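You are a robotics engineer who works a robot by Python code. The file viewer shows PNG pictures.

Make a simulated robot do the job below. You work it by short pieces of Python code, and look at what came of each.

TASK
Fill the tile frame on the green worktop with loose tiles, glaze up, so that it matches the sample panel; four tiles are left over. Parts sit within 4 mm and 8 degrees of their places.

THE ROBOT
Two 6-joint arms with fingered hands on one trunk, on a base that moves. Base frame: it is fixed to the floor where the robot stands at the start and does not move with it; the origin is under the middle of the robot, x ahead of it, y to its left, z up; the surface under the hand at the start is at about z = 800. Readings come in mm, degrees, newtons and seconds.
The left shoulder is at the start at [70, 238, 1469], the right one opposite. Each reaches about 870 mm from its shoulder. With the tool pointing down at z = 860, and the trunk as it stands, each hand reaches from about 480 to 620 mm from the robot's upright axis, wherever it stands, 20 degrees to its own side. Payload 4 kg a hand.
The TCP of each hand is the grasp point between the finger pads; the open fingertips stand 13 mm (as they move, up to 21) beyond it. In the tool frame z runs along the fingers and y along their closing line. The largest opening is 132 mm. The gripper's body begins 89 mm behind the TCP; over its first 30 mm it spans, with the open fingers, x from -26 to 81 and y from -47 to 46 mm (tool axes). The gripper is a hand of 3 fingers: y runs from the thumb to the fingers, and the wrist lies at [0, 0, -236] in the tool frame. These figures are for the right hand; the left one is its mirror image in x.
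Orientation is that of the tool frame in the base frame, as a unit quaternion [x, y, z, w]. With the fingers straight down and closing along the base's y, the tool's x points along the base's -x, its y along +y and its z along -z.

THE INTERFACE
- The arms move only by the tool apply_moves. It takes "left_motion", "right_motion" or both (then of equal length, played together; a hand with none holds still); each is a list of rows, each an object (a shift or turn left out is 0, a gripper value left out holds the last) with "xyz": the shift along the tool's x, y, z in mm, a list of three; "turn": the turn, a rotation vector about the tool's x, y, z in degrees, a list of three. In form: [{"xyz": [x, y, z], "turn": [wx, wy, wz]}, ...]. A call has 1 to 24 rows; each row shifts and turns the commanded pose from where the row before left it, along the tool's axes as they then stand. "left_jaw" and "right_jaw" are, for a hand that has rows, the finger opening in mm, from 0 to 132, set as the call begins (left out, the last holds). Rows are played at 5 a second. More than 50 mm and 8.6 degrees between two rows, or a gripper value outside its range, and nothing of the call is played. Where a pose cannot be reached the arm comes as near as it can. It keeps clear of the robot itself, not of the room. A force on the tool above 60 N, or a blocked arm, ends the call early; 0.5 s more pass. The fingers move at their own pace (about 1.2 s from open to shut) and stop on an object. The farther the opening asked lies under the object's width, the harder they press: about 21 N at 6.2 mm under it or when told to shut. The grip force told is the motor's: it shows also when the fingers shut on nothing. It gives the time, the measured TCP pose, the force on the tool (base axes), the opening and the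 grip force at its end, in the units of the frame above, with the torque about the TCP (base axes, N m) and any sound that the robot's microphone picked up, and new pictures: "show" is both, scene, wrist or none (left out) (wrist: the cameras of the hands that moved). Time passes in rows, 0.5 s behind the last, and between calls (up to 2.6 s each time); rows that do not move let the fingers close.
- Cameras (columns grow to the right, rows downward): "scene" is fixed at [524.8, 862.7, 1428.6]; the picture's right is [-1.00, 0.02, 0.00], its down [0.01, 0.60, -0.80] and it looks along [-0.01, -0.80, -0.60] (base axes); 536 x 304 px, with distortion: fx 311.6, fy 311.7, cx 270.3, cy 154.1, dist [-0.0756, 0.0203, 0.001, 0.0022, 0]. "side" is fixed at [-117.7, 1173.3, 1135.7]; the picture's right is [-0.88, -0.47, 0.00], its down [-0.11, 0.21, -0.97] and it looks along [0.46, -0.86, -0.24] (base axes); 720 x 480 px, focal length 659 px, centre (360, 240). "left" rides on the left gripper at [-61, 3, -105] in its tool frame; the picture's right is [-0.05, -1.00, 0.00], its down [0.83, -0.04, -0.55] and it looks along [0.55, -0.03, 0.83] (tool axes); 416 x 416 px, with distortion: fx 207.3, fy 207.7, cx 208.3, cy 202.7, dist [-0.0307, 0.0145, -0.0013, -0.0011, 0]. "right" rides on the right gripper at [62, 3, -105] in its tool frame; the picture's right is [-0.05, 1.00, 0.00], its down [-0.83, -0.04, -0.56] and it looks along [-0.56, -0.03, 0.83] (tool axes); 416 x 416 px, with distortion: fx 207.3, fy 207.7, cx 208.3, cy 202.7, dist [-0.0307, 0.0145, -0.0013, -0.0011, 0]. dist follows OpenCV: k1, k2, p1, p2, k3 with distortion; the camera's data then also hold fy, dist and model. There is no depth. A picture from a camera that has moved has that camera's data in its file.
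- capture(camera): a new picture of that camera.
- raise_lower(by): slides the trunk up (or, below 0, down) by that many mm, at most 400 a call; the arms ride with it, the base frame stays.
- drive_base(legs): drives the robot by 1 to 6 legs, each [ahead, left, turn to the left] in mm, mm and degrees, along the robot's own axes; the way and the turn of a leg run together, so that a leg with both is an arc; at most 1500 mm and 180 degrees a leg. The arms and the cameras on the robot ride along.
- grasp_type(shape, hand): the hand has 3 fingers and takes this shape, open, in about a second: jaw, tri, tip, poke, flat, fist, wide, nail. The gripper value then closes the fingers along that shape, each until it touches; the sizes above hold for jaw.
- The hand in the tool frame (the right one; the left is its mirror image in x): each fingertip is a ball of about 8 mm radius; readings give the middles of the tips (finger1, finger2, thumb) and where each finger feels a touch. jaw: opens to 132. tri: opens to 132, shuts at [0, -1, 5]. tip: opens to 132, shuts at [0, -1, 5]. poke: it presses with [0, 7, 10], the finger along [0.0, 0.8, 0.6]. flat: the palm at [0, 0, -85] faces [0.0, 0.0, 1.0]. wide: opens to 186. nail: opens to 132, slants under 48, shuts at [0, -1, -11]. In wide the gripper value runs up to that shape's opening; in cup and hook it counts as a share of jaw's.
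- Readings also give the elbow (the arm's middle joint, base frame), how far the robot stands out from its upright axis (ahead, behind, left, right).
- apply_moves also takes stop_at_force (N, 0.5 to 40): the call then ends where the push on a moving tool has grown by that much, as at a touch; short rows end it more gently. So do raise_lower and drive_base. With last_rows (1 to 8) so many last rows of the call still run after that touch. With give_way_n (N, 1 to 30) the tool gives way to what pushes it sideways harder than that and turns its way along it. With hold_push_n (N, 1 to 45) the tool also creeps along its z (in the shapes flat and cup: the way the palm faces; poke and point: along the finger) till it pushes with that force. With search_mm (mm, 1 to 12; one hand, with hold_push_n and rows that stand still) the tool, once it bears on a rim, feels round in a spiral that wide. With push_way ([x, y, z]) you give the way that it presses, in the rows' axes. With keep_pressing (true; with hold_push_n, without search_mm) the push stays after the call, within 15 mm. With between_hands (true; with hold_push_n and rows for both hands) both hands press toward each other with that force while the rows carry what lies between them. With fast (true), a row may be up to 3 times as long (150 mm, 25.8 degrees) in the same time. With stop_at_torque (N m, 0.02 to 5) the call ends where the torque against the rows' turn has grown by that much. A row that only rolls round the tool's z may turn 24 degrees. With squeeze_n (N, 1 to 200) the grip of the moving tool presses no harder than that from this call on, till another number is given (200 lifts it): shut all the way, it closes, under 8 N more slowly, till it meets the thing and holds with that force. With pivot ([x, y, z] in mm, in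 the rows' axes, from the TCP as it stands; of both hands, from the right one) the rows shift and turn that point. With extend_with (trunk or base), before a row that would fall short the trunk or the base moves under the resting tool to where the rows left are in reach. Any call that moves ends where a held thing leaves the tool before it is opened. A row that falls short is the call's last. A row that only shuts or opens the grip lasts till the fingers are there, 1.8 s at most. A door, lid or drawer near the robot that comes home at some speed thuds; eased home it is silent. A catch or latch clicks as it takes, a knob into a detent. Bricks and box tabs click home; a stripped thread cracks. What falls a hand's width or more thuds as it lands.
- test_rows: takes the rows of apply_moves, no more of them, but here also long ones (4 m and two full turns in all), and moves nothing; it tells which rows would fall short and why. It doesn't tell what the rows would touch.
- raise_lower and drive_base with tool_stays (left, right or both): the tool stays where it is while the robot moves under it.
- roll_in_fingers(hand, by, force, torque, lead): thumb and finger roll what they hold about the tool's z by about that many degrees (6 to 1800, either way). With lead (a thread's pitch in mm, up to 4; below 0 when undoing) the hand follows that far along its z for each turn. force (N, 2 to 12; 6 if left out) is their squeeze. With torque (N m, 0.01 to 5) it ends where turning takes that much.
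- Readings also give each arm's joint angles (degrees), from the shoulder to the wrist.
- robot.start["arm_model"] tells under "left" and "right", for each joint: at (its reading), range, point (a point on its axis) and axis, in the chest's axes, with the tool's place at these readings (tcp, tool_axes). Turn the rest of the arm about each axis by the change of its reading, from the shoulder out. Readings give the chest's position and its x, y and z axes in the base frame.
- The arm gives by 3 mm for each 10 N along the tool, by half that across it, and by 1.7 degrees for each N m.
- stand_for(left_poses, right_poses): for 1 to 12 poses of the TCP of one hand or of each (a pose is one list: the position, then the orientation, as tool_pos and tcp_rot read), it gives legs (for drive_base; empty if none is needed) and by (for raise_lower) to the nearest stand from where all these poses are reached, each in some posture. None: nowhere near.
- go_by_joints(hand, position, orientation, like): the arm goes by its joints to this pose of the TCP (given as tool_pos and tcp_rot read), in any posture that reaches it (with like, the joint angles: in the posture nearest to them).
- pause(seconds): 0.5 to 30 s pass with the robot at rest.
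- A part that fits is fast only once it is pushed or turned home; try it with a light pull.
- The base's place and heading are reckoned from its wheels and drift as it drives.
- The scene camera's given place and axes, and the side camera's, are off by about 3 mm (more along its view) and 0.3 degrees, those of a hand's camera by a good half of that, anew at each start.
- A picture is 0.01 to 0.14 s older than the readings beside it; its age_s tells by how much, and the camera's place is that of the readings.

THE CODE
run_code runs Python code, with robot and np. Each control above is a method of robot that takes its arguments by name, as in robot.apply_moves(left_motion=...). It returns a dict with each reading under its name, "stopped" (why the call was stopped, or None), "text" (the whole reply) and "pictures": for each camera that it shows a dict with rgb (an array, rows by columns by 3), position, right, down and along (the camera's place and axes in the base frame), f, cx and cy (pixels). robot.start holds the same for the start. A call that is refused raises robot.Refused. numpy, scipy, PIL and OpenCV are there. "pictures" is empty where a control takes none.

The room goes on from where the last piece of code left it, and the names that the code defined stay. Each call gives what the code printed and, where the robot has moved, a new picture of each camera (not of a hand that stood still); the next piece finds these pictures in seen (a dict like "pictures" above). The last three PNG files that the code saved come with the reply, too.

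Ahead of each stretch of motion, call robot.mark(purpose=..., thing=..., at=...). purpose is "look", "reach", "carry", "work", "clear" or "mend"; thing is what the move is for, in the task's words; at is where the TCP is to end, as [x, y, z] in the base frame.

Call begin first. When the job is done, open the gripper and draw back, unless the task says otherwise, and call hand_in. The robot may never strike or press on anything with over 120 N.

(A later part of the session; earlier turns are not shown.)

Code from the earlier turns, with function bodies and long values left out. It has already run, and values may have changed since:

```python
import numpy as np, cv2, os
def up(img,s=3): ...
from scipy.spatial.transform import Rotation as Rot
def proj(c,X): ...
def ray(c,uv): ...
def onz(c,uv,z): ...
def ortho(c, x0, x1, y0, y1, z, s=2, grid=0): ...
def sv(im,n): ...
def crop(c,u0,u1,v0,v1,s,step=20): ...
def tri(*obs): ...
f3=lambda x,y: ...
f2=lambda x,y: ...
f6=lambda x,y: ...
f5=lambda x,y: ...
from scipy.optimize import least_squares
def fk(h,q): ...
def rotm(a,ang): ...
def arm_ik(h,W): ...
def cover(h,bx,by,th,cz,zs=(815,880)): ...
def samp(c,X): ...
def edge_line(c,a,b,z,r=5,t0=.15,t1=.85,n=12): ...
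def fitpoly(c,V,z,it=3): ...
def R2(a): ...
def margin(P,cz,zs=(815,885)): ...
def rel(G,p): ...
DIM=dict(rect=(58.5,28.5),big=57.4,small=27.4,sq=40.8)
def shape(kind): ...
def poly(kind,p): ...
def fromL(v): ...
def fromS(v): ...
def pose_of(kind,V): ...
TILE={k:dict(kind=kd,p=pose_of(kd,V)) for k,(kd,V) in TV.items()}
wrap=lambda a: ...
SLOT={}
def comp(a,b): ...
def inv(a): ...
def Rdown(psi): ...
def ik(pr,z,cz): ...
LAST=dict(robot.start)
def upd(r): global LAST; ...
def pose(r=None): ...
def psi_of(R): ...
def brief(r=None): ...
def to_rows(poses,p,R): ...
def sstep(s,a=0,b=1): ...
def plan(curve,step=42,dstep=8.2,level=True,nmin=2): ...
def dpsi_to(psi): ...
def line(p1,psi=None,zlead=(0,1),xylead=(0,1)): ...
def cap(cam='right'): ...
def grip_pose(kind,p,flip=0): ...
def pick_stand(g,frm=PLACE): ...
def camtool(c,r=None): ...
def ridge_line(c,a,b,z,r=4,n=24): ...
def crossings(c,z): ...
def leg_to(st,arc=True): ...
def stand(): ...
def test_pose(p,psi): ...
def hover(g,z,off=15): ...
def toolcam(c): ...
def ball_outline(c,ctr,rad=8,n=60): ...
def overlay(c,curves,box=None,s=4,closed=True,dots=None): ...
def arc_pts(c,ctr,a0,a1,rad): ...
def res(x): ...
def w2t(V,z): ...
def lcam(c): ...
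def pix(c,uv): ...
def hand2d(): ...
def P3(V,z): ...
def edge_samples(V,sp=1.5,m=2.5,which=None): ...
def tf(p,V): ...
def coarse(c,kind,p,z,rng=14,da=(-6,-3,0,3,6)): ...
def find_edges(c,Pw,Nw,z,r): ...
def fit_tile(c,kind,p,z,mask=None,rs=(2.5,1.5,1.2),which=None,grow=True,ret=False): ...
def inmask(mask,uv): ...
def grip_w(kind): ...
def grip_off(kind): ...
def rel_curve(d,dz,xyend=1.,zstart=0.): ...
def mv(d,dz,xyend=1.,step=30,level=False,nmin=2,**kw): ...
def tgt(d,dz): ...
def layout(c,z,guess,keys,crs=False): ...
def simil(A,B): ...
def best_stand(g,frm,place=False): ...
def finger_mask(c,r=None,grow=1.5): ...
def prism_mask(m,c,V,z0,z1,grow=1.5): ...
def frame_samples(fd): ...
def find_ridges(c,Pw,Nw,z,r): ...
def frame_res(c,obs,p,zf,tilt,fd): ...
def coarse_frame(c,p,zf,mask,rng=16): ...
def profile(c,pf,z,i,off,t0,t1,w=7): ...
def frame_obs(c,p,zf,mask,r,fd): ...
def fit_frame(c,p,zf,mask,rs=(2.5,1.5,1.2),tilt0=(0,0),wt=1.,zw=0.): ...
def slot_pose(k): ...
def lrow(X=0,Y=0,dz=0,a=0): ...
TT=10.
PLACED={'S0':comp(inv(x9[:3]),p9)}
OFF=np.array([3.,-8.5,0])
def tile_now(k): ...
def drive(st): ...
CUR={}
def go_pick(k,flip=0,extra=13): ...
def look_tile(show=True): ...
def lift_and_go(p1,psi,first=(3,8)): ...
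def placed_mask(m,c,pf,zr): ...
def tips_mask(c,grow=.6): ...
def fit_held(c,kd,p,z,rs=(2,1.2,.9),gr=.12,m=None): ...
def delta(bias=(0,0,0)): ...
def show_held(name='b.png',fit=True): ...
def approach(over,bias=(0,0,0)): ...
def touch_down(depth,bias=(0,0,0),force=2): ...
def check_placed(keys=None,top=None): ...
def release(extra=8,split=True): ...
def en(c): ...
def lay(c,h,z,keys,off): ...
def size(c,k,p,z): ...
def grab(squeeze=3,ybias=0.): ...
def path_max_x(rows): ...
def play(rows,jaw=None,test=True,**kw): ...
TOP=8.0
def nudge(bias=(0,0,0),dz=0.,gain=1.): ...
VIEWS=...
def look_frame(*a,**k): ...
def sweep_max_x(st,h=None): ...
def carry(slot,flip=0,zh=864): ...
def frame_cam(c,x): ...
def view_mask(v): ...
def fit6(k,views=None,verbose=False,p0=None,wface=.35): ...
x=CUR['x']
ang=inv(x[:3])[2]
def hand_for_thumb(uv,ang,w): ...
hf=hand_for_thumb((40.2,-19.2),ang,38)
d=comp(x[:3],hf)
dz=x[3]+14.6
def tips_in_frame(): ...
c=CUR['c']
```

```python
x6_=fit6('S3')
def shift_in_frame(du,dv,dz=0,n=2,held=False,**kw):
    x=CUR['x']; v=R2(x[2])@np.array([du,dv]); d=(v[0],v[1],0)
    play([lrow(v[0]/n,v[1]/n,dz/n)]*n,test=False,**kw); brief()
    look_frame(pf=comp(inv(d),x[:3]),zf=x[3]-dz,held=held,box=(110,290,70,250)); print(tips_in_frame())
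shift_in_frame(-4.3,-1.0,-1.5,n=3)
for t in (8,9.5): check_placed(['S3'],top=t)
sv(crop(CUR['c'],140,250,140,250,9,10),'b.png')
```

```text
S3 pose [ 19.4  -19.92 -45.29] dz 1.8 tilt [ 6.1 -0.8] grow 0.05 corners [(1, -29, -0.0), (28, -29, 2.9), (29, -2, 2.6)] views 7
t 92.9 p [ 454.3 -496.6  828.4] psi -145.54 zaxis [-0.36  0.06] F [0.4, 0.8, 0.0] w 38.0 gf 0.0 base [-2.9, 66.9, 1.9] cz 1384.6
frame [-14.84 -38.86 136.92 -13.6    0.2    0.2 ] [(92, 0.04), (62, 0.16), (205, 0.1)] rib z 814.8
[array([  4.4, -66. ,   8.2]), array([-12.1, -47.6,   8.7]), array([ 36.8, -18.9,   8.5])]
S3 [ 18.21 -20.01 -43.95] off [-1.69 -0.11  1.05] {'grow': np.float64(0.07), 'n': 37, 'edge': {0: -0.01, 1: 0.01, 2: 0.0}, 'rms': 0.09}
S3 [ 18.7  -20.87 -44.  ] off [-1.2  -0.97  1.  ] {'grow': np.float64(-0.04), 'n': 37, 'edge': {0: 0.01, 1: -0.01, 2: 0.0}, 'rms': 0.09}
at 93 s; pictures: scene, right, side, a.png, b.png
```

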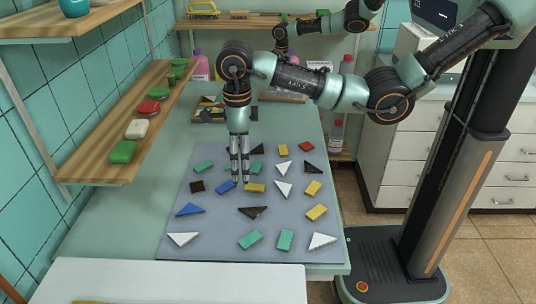

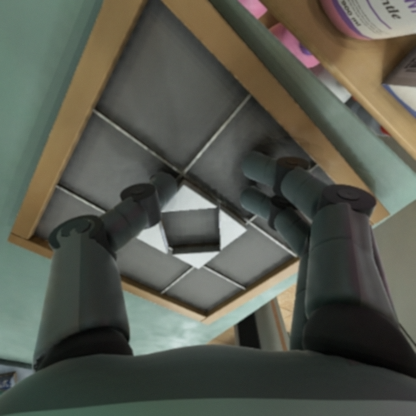

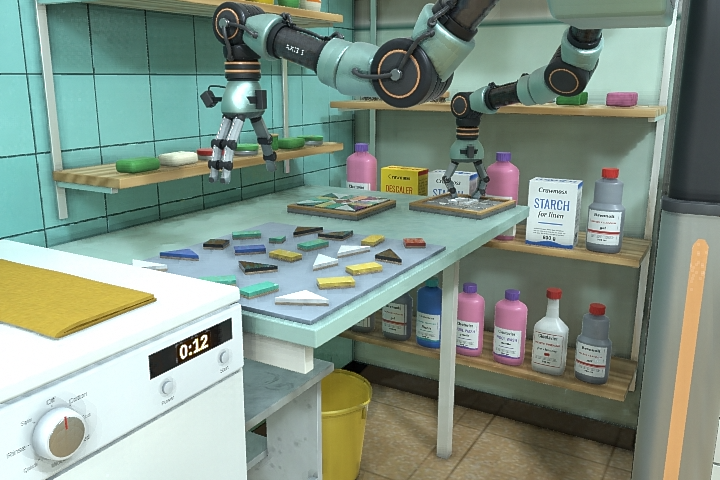

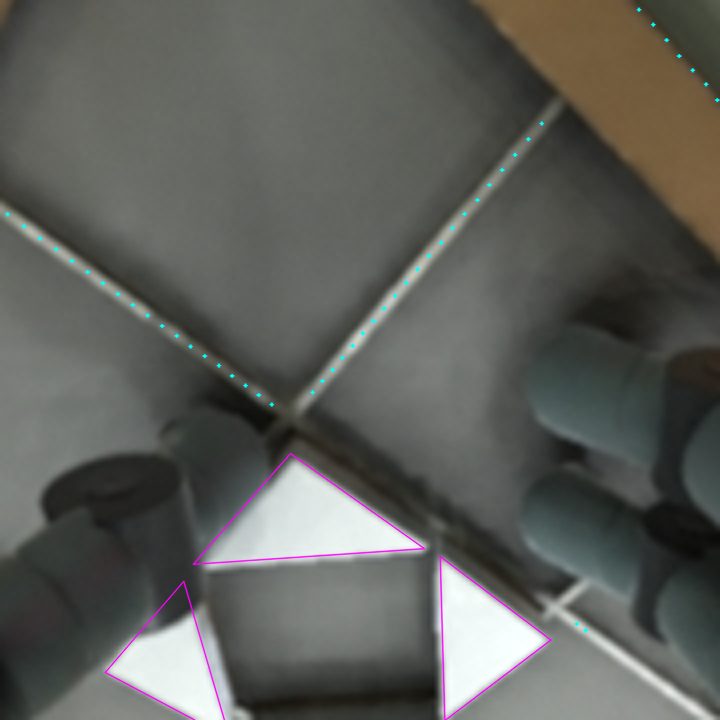

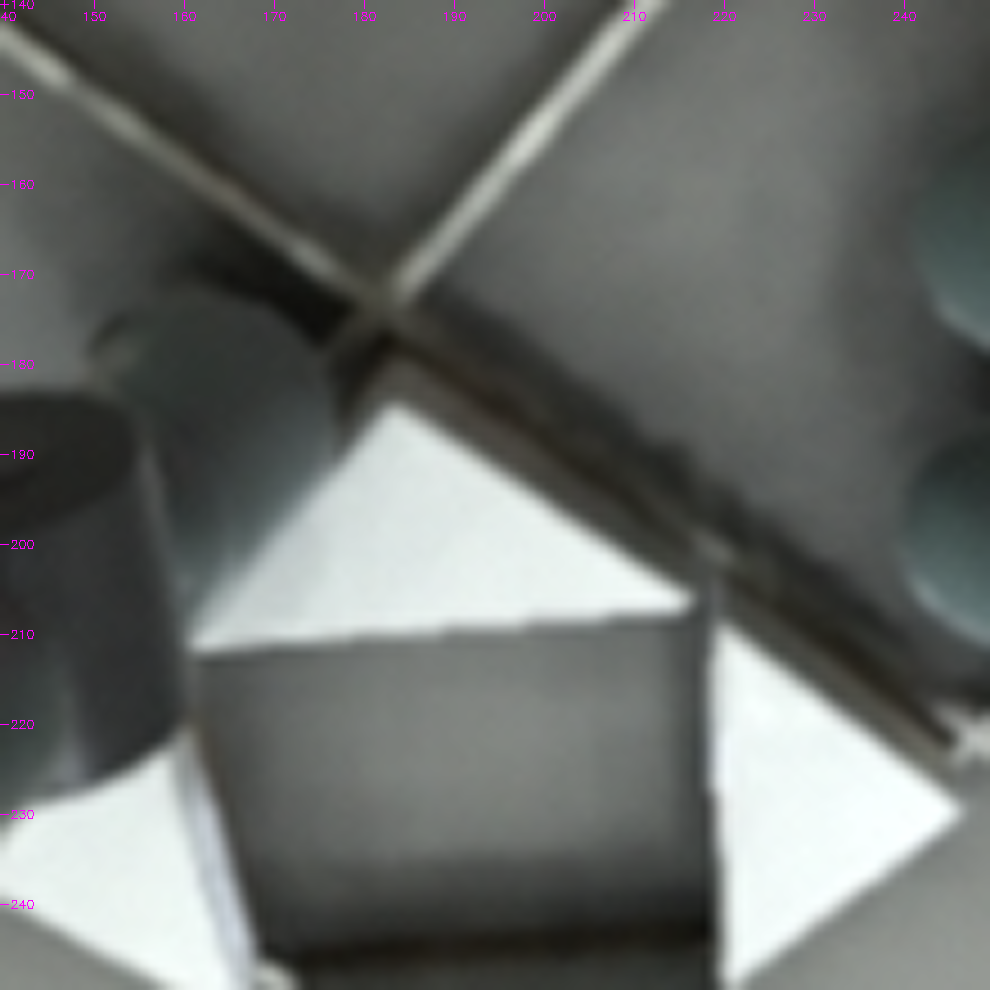

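```python
x=CUR['x']; v=R2(x[2])@np.array([2.,0]); n0=len(VIEWS)-1
robot.mark(purpose='clear',thing='small white triangle tile',at=tgt((0,-28),36))
play([lrow(v[0],v[1],3),lrow(dz=10),lrow(dz=14,Y=-14),lrow(dz=9,Y=-14)]); brief()
look_frame(pf=comp(inv((v[0],v[1]-28,0)),x[:3]),zf=x[3]-36,held=False)
PLACED['S3']=np.array([18.2,-20,-44]); check_placed(); fit6('S3',VIEWS[n0:],True); fit6('S2'); fit6('S0'); fit6('S1')
for v in VIEWS[:n0]:
    if 'S3' in v[4]: v[4].remove('S3')
```

```text
t 94.3 p [ 440.7 -473.9  862.3] psi -145.54 zaxis [-0.36  0.06] F [0.9, 0.4, 0.0] w 38.0 gf 0.0 base [-2.9, 66.9, 1.9] cz 1384.5
frame [-14.05 -12.42 136.95 -47.99   0.21   0.21] [(126, 0.03), (77, 0.12), (202, 0.11)] rib z 814.3
S0 [19.19 19.91 44.77] off [-0.71  0.01 -0.23] {'grow': np.float64(-0.0), 'n': 15, 'edge': {0: -0.0, 2: 0.0}, 'rms': 0.0}
S1 [-20.12  18.32 135.3 ] off [-0.22 -1.58  0.3 ] {'grow': np.float64(0.13), 'n': 53, 'edge': {0: -0.0, 1: -0.0, 2: -0.0}, 'rms': 0.1}
S3 [ 18.45 -19.91 -43.37] off [-1.45 -0.01  1.63] {'grow': np.float64(0.13), 'n': 53, 'edge': {0: 0.0, 1: 0.0, 2: -0.0}, 'rms': 0.0}
S2 [ -19.63  -19.59 -137.37] off [ 0.27  0.31 -2.37] {'grow': np.float64(0.15), 'n': 49, 'edge': {0: 0.01, 1: 0.01, 2: -0.0}, 'rms': 0.09}
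S3 pose [ 18.49 -20.01 -42.88] dz 0.0 tilt [-1.9 -1. ] grow 0.12 corners [(1, -30, 0.8), (28, -29, -0.2), (27, -1, -0.6)] views 2
   0 [ 56. -85. 120.] {0: 0.0, 1: -0.42, 2: -0.0}
   1 [ 38. -66. 154.] {0: -0.02, 1: 0.01, 2: 0.01}
S2 pose [ -19.89  -19.29 -137.19] dz -0.6 tilt [-1.3 -0.3] grow 0.15 corners [(-28, -1, -0.5), (-29, -28, -0.4), (-2, -29, -1.0)] views 5
S0 pose [18.73 20.47 45.29] dz -0.2 tilt [-0.9 -2. ] grow 0.18 corners [(28, 2, 0.2), (28, 30, -0.7), (0, 29, -0.3)] views 10
S1 pose [-20.24  18.49 134.56] dz -0.2 tilt [0.5 0.4] grow 0.13 corners [(-2, 27, -0.0), (-29, 28, -0.2), (-29, 0, -0.4)] views 9
at 94 s; pictures: scene, right, side, a.png
```

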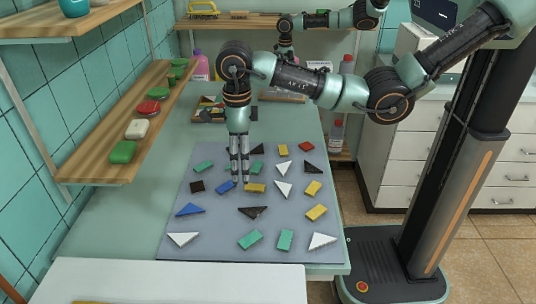

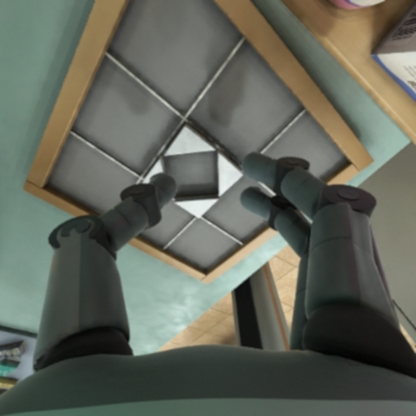

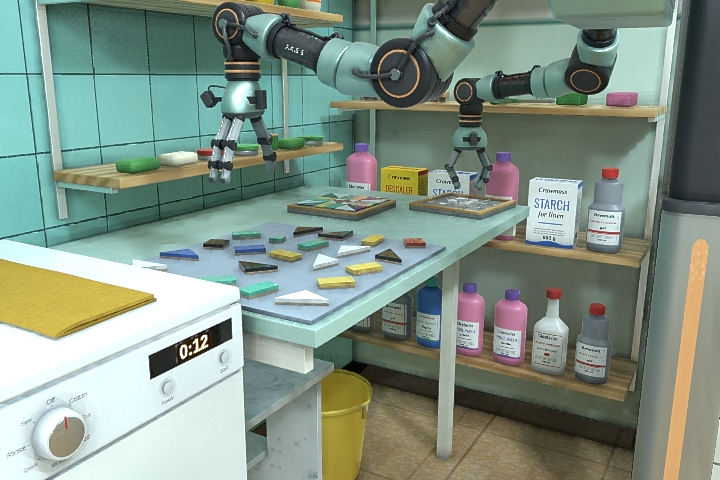

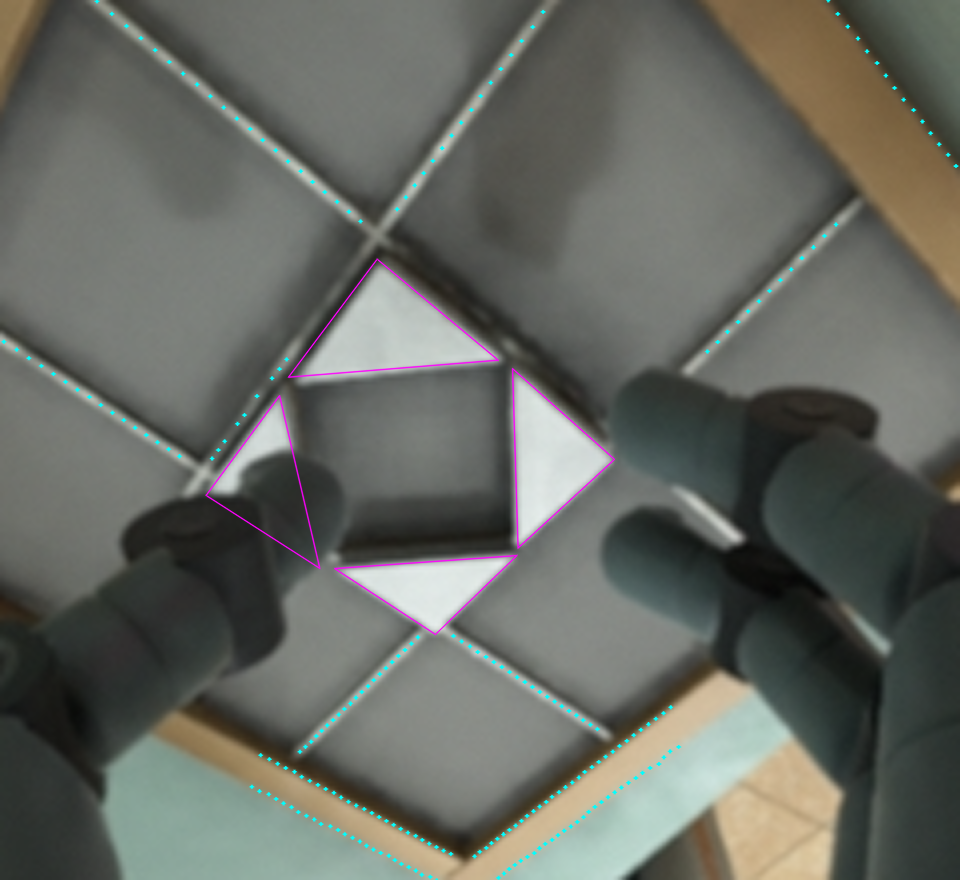

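```python
PLACED['S3']=np.array([18.45,-19.95,-43.2]); PLACED['S2']=np.array([-19.7,-19.5,-137.2])
x=CUR['x']; ang=inv(x[:3])[2]; hf=hand_for_thumb((1,-4),ang,39.5); d=comp(x[:3],hf); dz=x[3]+14.8
robot.mark(purpose='work',thing='small white triangle tiles, into their corners',at=tgt(d,dz))
mv(d,dz,xyend=.6,step=12); brief()
look_frame(pf=comp(inv(d),x[:3]),zf=x[3]-dz,held=False,box=(110,290,90,270)); print(tips_in_frame())
```

```text
t 95.8 p [ 419.9 -477.   830.6] psi -145.54 zaxis [-0.3   0.16] F [0.6, -0.5, -0.4] w 38.0 gf 0.1 base [-2.9, 66.9, 1.8] cz 1384.6
frame [-30.47  -2.6  136.92 -17.19   0.17   0.19] [(140, 0.05), (94, 0.12), (124, 0.16)] rib z 813.4
[array([-31.8, -50.1,  11.8]), array([-48.3, -31.8,  12.3]), array([ 0.6, -3.1, 12.1])]
at 96 s; pictures: scene, right, side, a.png
```

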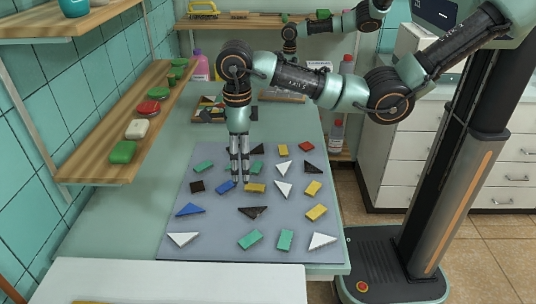

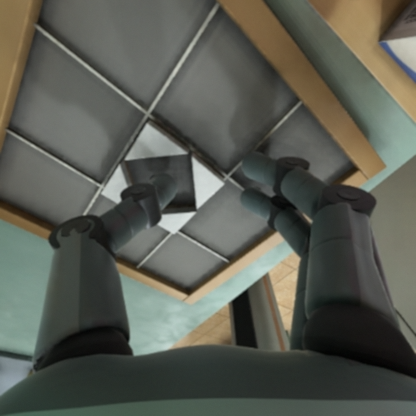

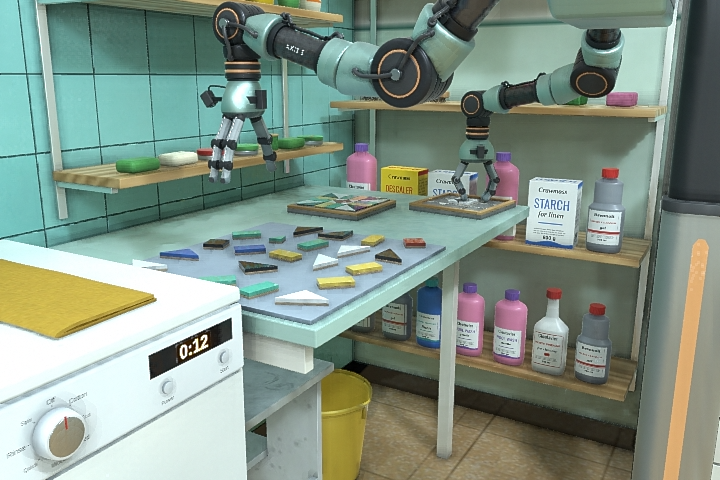

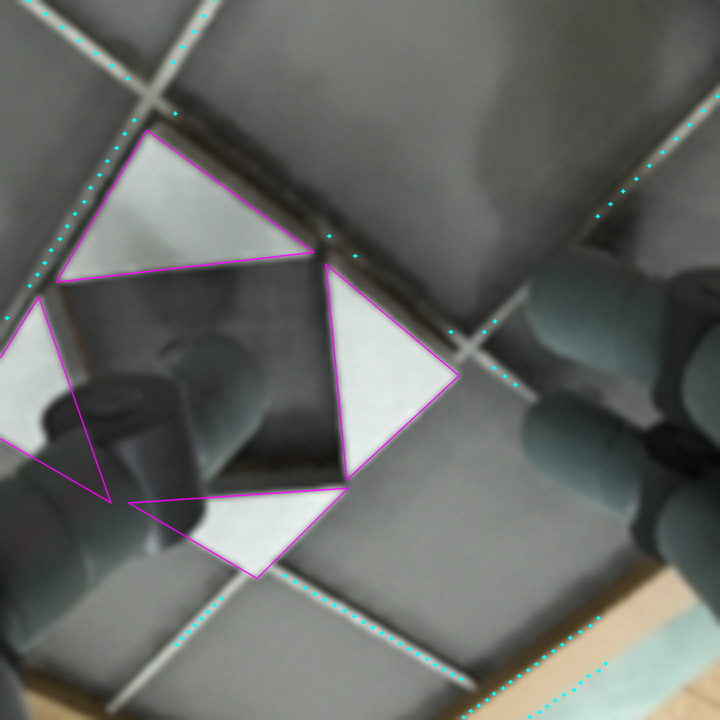

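```python
x=CUR['x']; t0=tips_in_frame()[2][:2]; pts_=[(4,-8,-2.3),(7.5,-9,0),(9.4,-9.3,0),(9.4,-9.3,0),(0,-9.2,0),(-7,-9.2,0),(-9.3,-9.3,0),(-9.3,-9.3,0),(-9,0,0),(-9.1,7,0),(-9.3,9.4,0),(-9.3,9.4,0),(-6,6,4),(-3,3,12),(-3,3,12),(-3,3,8)]
rows=[];q=t0.copy();tot=np.zeros(3)
for u,v,dz in pts_:
    w=R2(x[2])@(np.array([u,v])-q); q=np.array([u,v]); rows.append(lrow(w[0],w[1],dz)); tot+=[w[0],w[1],dz]
for i in (-2,-1): rows[i]['xyz'][1]-=9; tot[0]-=9
play(rows); brief(); n0=len(VIEWS)
look_frame(pf=comp(inv((tot[0],tot[1],0)),x[:3]),zf=x[3]-tot[2],held=False)
PLACED['S3']=np.array([19.8,-20.1,-44.5]); PLACED['S1']=np.array([-20.2,19.6,135]); o=check_placed()
```

```text
t 99.4 p [ 433.4 -460.5  867.3] psi -145.54 zaxis [-0.36  0.06] F [0.9, 0.0, 0.4] w 38.1 gf 0.0 base [-2.9, 66.9, 1.8] cz 1384.6
frame [-11.35   3.34 136.94 -51.15   0.18   0.19] [(137, 0.05), (83, 0.1), (195, 0.12)] rib z 816.2
S0 [18.89 20.18 45.01] off [-1.01  0.28  0.01] {'grow': np.float64(0.14), 'n': 36, 'edge': {0: 0.01, 1: -0.01, 2: 0.01}, 'rms': 0.02}
S1 [-20.16  18.44 134.86] off [-0.26 -1.46 -0.14] {'grow': np.float64(0.1), 'n': 49, 'edge': {0: 0.0, 1: 0.0, 2: 0.0}, 'rms': 0.01}
S3 [ 20.16 -20.32 -44.61] off [ 0.26 -0.42  0.39] {'grow': np.float64(0.08), 'n': 53, 'edge': {0: 0.01, 1: 0.0, 2: -0.0}, 'rms': 0.09}
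S2 [ -19.71  -19.69 -137.36] off [ 0.19  0.21 -2.36] {'grow': np.float64(0.18), 'n': 45, 'edge': {0: 0.01, 1: 0.02, 2: -0.01}, 'rms': 0.07}
at 99 s; pictures: scene, right, side, a.png
```

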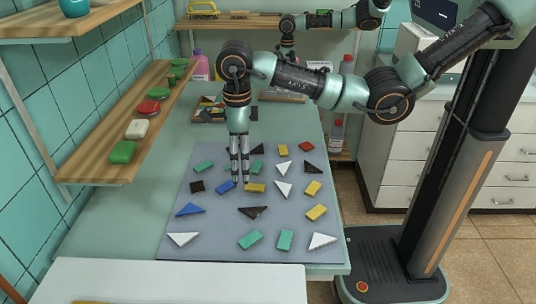

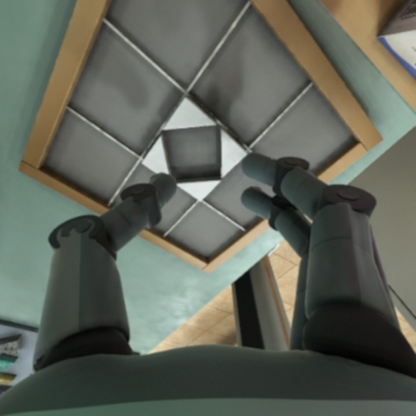

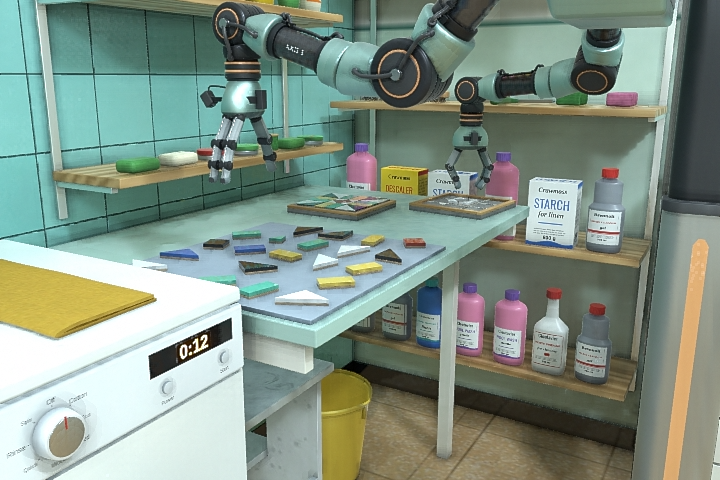

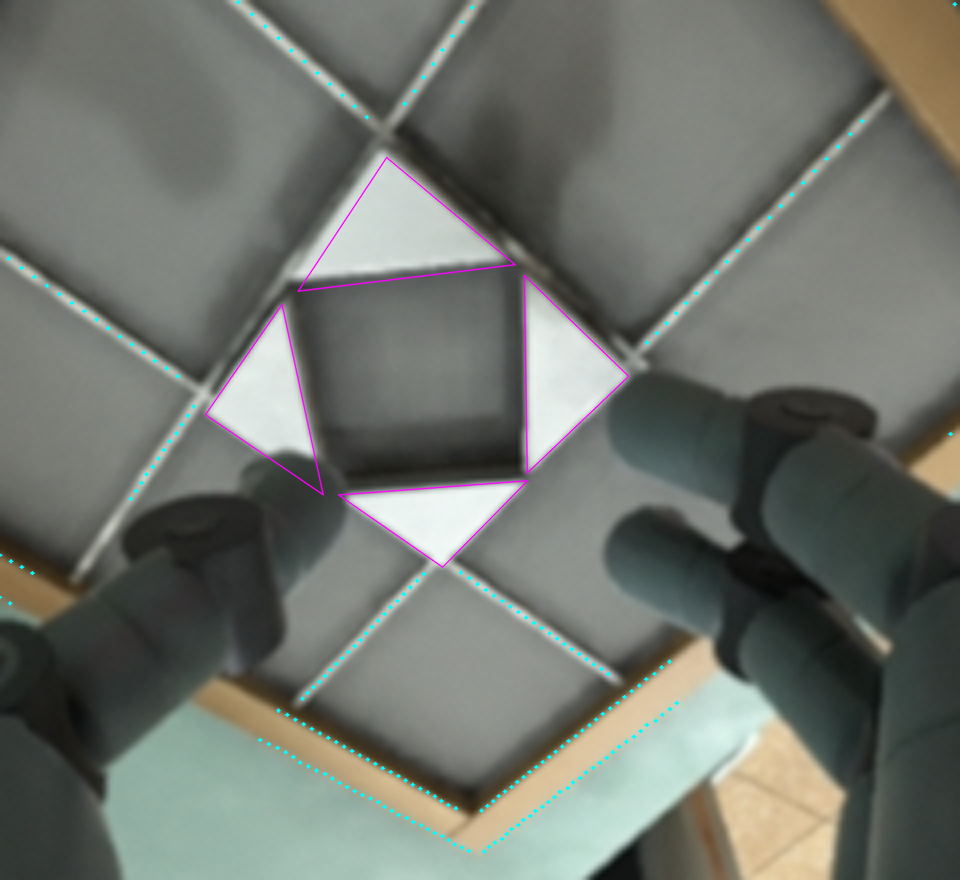

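```python
PLACED['S3']=o['S3']; PLACED['S1']=np.array([-20.2,18.45,134.9]); PLACED['S2']=np.array([-19.7,-19.6,-137.3])
for v in VIEWS[:n0]:
    if 'S3' in v[4]: v[4].remove('S3')
go_pick('g2')
```

```text
stand [  0.3 140.   42. ] grip [566.9 374.3 -49.2]
t 105.3 p [559.9 370.  864.9] psi -49.14 zaxis [0. 0.] F [0.3, -0.1, -0.3] w 39.4 gf 0.1 base [-6.3, 140.8, 40.9] cz 1385.5
tile [ 0.83  8.58 -0.85] expected [ 1.3  8.1 -0. ] {'grow': np.float64(0.19), 'n': 102, 'edge': {0: -0.03, 1: 0.01, 2: -0.0, 3: 0.0}, 'rms': 0.1}
at 105 s; pictures: scene, right, left, side, a.png
```

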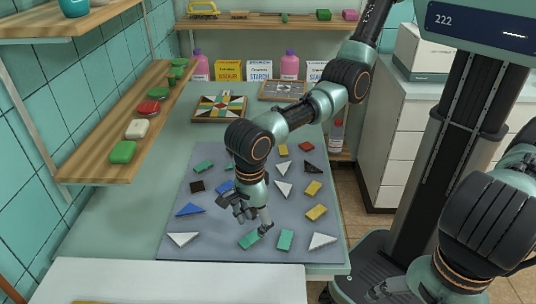

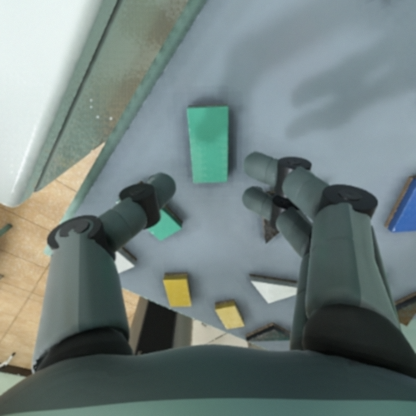

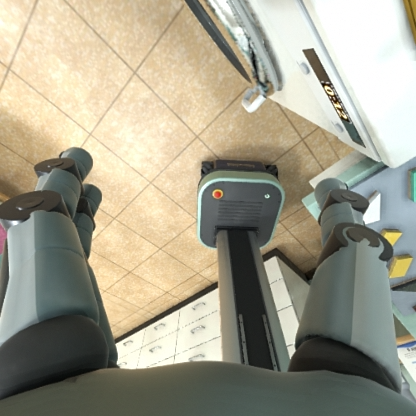

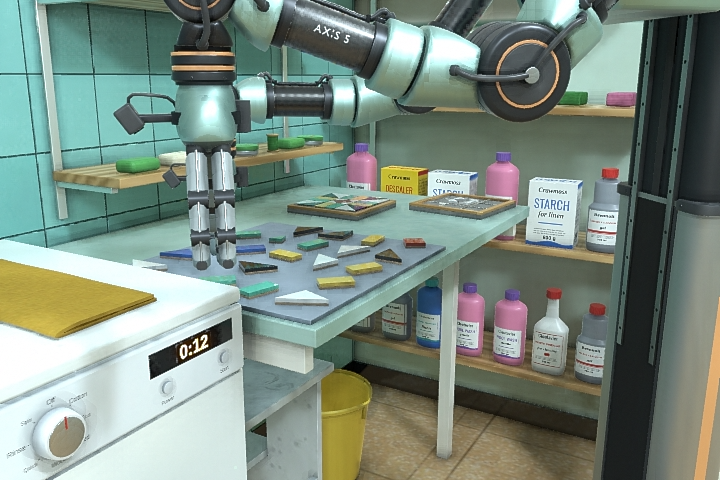

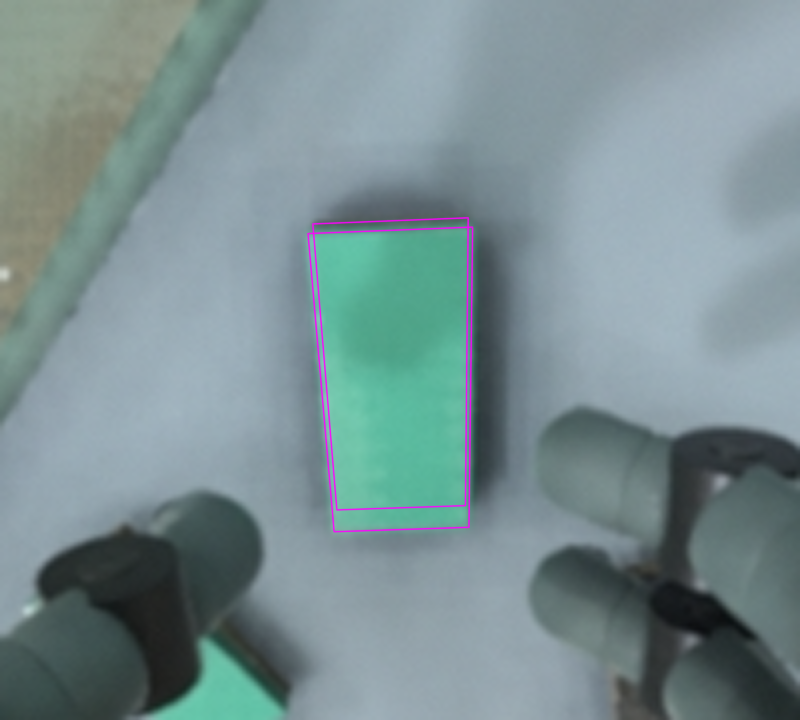

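```python
def fit_depth(c,kd,p,z,m=None,gr=.1,rs=(2,1.2,1),wface=.7):
    P,N,I=edge_samples(shape(kd),1.,2.); x=np.r_[p,z]; cp=c['position']; m=finger_mask(c,grow=.5) if m is None else m
    for r in rs:
        Nw=N@R2(x[2]).T; Pw=tf(x[:3],P)+gr*Nw; d,gq,ok,_=find_edges(c,Pw,Nw,x[3],r); ok&=~inmask(m,proj(c,P3(Pw,x[3])))&(gq>6)
        rr=(P3(Pw+d[:,None]*Nw,x[3])-cp)[ok]; w=np.where(((cp[:2]-Pw)*Nw).sum(1)>8,wface,1)[ok]
        f=lambda x:w*((((cp+rr*((x[3]-cp[2])/rr[:,2:]))[:,:2]-tf(x[:3],P[ok]))*(N[ok]@R2(x[2]).T)).sum(1)-gr)
        s=least_squares(f,x,loss='cauchy',f_scale=.2); x=s.x
    return x,{int(i):(int((I[ok]==i).sum()),round(float(np.median((s.fun/w)[I[ok]==i])),2)) for i in np.unique(I[ok])}
def descend_touch():
    k,kd=CUR['k'],CUR['kd']; d=grip_pose(kd,CUR['pl']); depth=-3.9-CUR['z']
    w=comp(comp(hand2d(),CUR['pl']),(0,0,-CUR['flip'])); OFF[:2]=w[:2]-TILE[k]['p'][:2]
    fast=depth-3.0; n=int(np.ceil(fast/5)); p0,R0=pose(); cv=rel_curve(d,-fast,.7)
    rows=to_rows([(cv(s)[0],Rot.from_euler('z',cv(s)[1],degrees=True).as_matrix()@R0) for s in np.arange(1,n+1)/n],p0,R0)+[lrow(dz=-1.2)]*10
    r=play(rows,stop_at_force=2); brief(); assert r['stopped'],'no touch'
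    c=lcam(cap()); x,info=fit_depth(c,kd,comp(inv(d),CUR['pl']),-3.9,rs=(3,1.5,1)); print('open',x.round(2),info); CUR.update(c_open=c,x_open=x)
print('hover depth',fit_depth(CUR['c_hover'],'rect',CUR['pl'],CUR['z']),CUR['z'])
descend_touch(); c=CUR['c_open']; x=CUR['x_open']
sv(overlay(c,[proj(c,P3(poly('rect',x[:3]),zz)) for zz in (x[3],x[3]-TT)],(130,290,100,260),5),'b.png'); print(LAST['right_fingertips'])
```

```text
hover depth (array([  0.83875758,   8.83832955,  -0.82210628, -45.57385322]), {0: (25, -0.1), 1: (54, 0.02), 2: (25, -0.1), 3: (54, 0.07)}) -46.299999999999955
STOPPED: stopped in row 12 (right hand): the force on the tool changed by as much as was asked; the commanded pose now lies on the row's line, as far along as the tool got
t 108.2 p [564.3 370.7 822. ] psi -50.23 zaxis [-0.07 -0.15] F [0.3, 0.4, -0.1] w 40.1 gf 0.1 base [-6.3, 140.8, 40.9] cz 1385.4
open [-0.79  2.69  0.1  -4.  ] {0: (25, -0.11), 1: (54, 0.0), 2: (25, -0.08), 3: (54, 0.0)}
[[12.3, 28.2, 5.5], [-12.7, 29.4, 5.2], [0.3, -28.6, 3.8]]
at 108 s; pictures: scene, right, side, b.png
```

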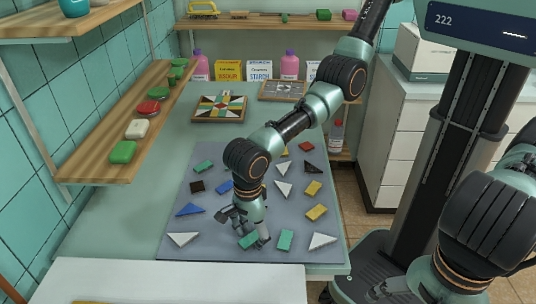

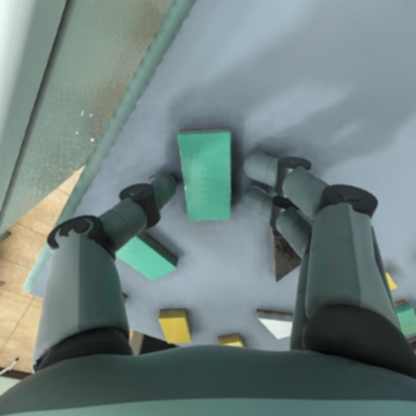

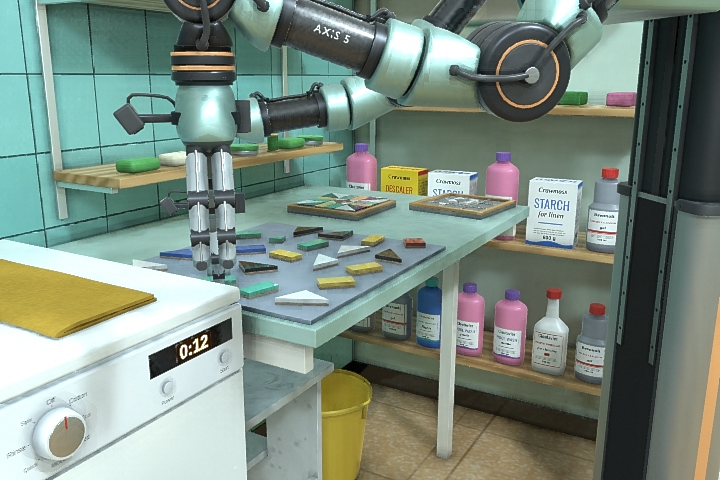

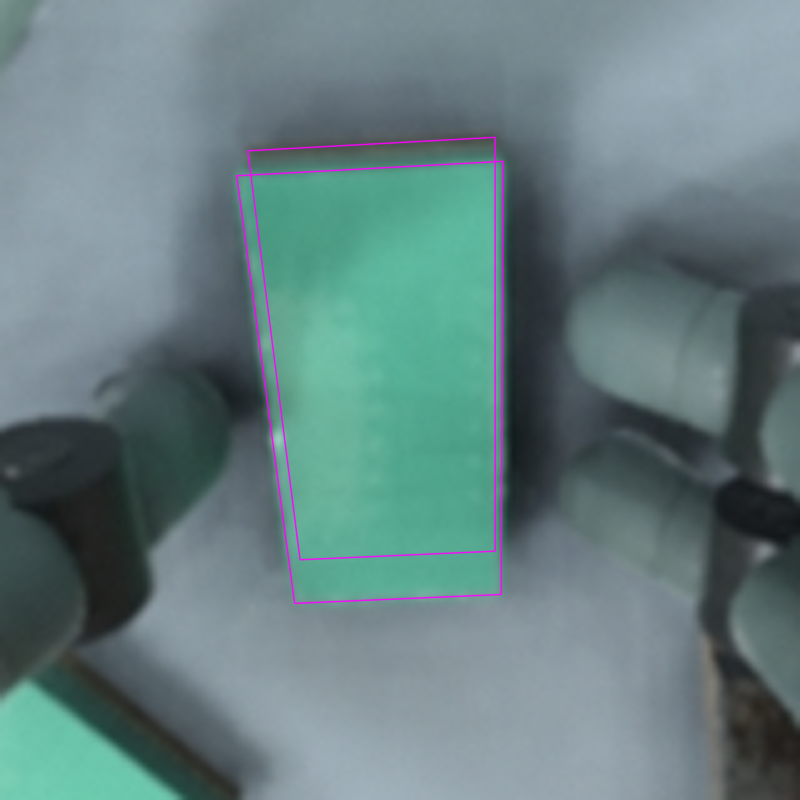

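```python
DIM['rect']=(57.1,28.0)
def close_on(squeeze=3):
    kd=CUR['kd']; x=CUR['x_open']
    r=play([lrow()]*3,jaw=0,squeeze_n=squeeze,test=False); brief(); print(r['right_fingertips'],r.get('right_touch'),r.get('right_mean force'))
    c=lcam(cap()); p,_,_=fit_held(c,kd,x[:3],x[3],rs=(3.5,2)); x2,info=fit_depth(c,kd,p,x[3],m=tips_mask(c)); print('shut',x2.round(2),info)
    p,info,dots=fit_held(c,kd,p,x[3],gr=.1); print('at open depth',p.round(2),info); CUR.update(c_shut=c,inh=p,zin=x[3])
    sv(overlay(c,[proj(c,P3(poly(kd,p),zz)) for zz in (x[3],x[3]-TT)],(130,290,100,260),5,dots=dots),'b.png')
def adjust_open(ztop):
    kd=CUR['kd']; x=CUR['x_open']; d=grip_pose(kd,x[:3]); dz=x[3]-ztop
    play([lrow(d[0],d[1],dz,d[2])],test=False); brief()
    c=lcam(cap()); x,info=fit_depth(c,kd,comp(inv(d),x[:3]),ztop,rs=(3,1.5,1)); print('open',x.round(2),info); CUR.update(c_open=c,x_open=x)
adjust_open(-6.5); close_on()
```

```text
t 108.8 p [565.4 374.  824.4] psi -50.23 zaxis [-0.07 -0.15] F [0.8, -0.2, 0.3] w 40.1 gf 0.1 base [-6.3, 140.8, 40.9] cz 1385.4
open [ 0.72  0.03 -0.02 -5.43] {0: (25, -0.0), 1: (54, 0.0), 2: (25, 0.02), 3: (54, 0.0)}
t 110.1 p [565.2 373.8 824.8] psi -50.23 zaxis [-0.07 -0.15] F [0.2, 0.8, -0.9] w 23.2 gf 3.3 base [-6.3, 140.8, 40.9] cz 1385.4
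[[11.9, 21.3, 5.3], [-11.1, 21.4, 5.9], [0.0, -20.1, 5.2]] [[12.5, 14.0, 5.0], [-11.7, 15.3, 5.9], [-0.4, -12.7, 5.4]] [-0.25, -0.07, 0.1]
shut [ 1.24  0.14  0.04 -5.76] {0: (25, -0.0), 1: (24, 0.0), 2: (25, 0.0), 3: (38, 0.0)}
at open depth [1.26 0.34 0.01] {0: (32, -0.01, 0.22), 1: (30, -0.01, 0.1), 2: (32, -0.1, 0.23), 3: (48, 0.0, 0.12)}
at 110 s; pictures: scene, right, side, b.png
```

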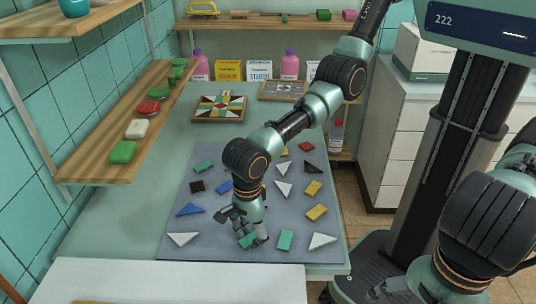

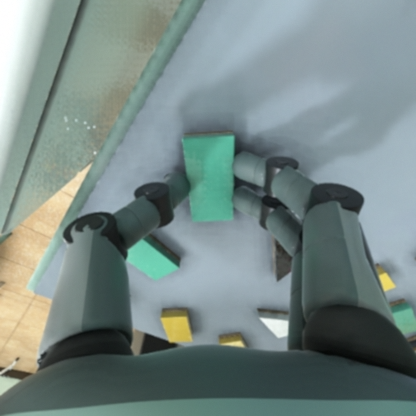

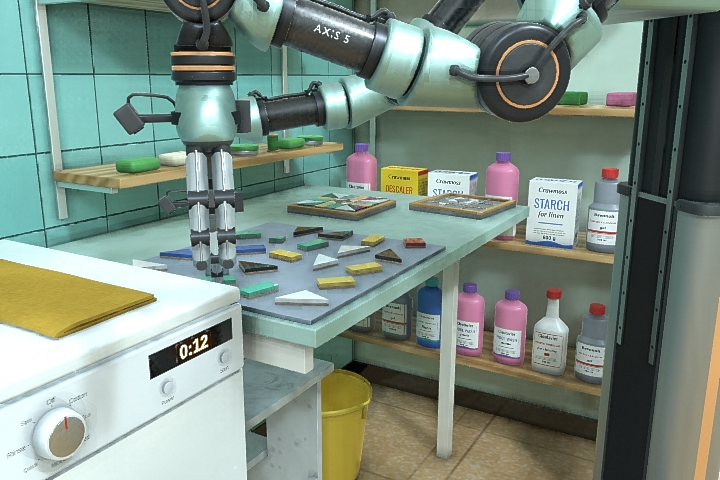

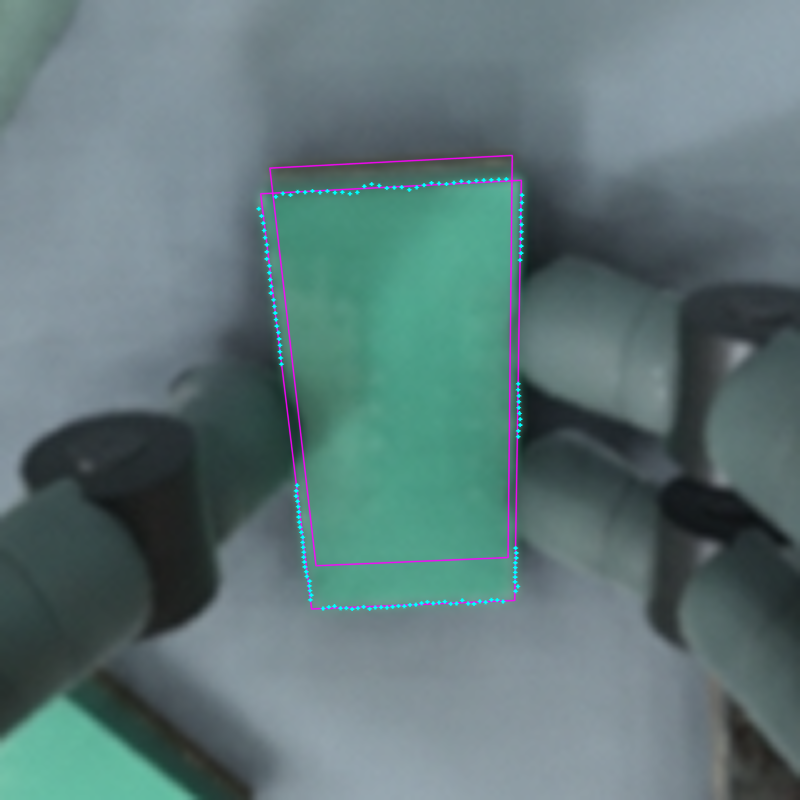

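```python
for i in range(4):
    SLOT[f'G{i}']=('rect',np.r_[R2(90*i)@[60.65,14.7],wrap(90+90*i)]); SLOT[f'Y{i}']=('rect',np.r_[R2(90*i)@[60.65,-14.5],wrap(90+90*i)])
CUR['zin']=-5.6; CUR['inh']=np.array([1.25,.24,0.])
def held_depth():
    x,info=fit_depth(CUR['c'],CUR['kd'],CUR['inh_fit'],CUR['zin'],m=tips_mask(CUR['c']),rs=(1.2,1,.9)); print('held, free depth',x.round(2),info); return x
carry('G2',zh=866); held_depth()
```

```text
stand [-2. 40.  0.] goal [ 382.4 -461.   -98.6] arm first True
t 113.2 p [613.6   9.3 865.8] psi -57.37 zaxis [0.01 0.36] F [-0.6, 0.5, 0.2] w 23.1 gf 3.5 base [-6.3, 140.8, 40.9] cz 1385.3
[[11.7, 14.6, 5.9], [-11.8, 15.4, 6.6], [-0.2, -12.1, 5.7]]
t 116.0 p [ 370.7 -468.1  865.8] psi -98.95 zaxis [0.12 0.11] F [0.6, 0.3, -0.7] w 23.0 gf 3.4 base [-9.6, 41.6, -0.4] cz 1384.4
coarse shift [ 0. -1.  0.]
frame [-21.55  70.25  90.34 -50.32  -0.05  -0.11] [(70, 0.02), (92, 0.11), (91, 0.23)] rib z 815.5
held [1.5  0.33 0.16] {'grow': np.float64(-0.13), 'n': 71, 'edge': {0: 0.05, 1: -0.13, 2: 0.09, 3: -0.02}, 'rms': 0.18} was [1.25 0.24 0.  ] | off goal [-9.5  -7.68 -0.34] bottom over ribs 34.7
held fit [ 1.71  0.5  -0.16] {0: (31, -0.1, 0.31), 1: (26, -0.54, 0.24), 2: (32, -0.35, 0.26), 3: (49, -0.16, 0.22)}
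held, free depth [ 1.56 -0.24  0.14 -6.64] {0: (24, 0.04), 1: (22, -0.27), 2: (25, 0.1), 3: (39, -0.18)}
at 116 s; pictures: scene, right, left, side, a.png, b.png
```

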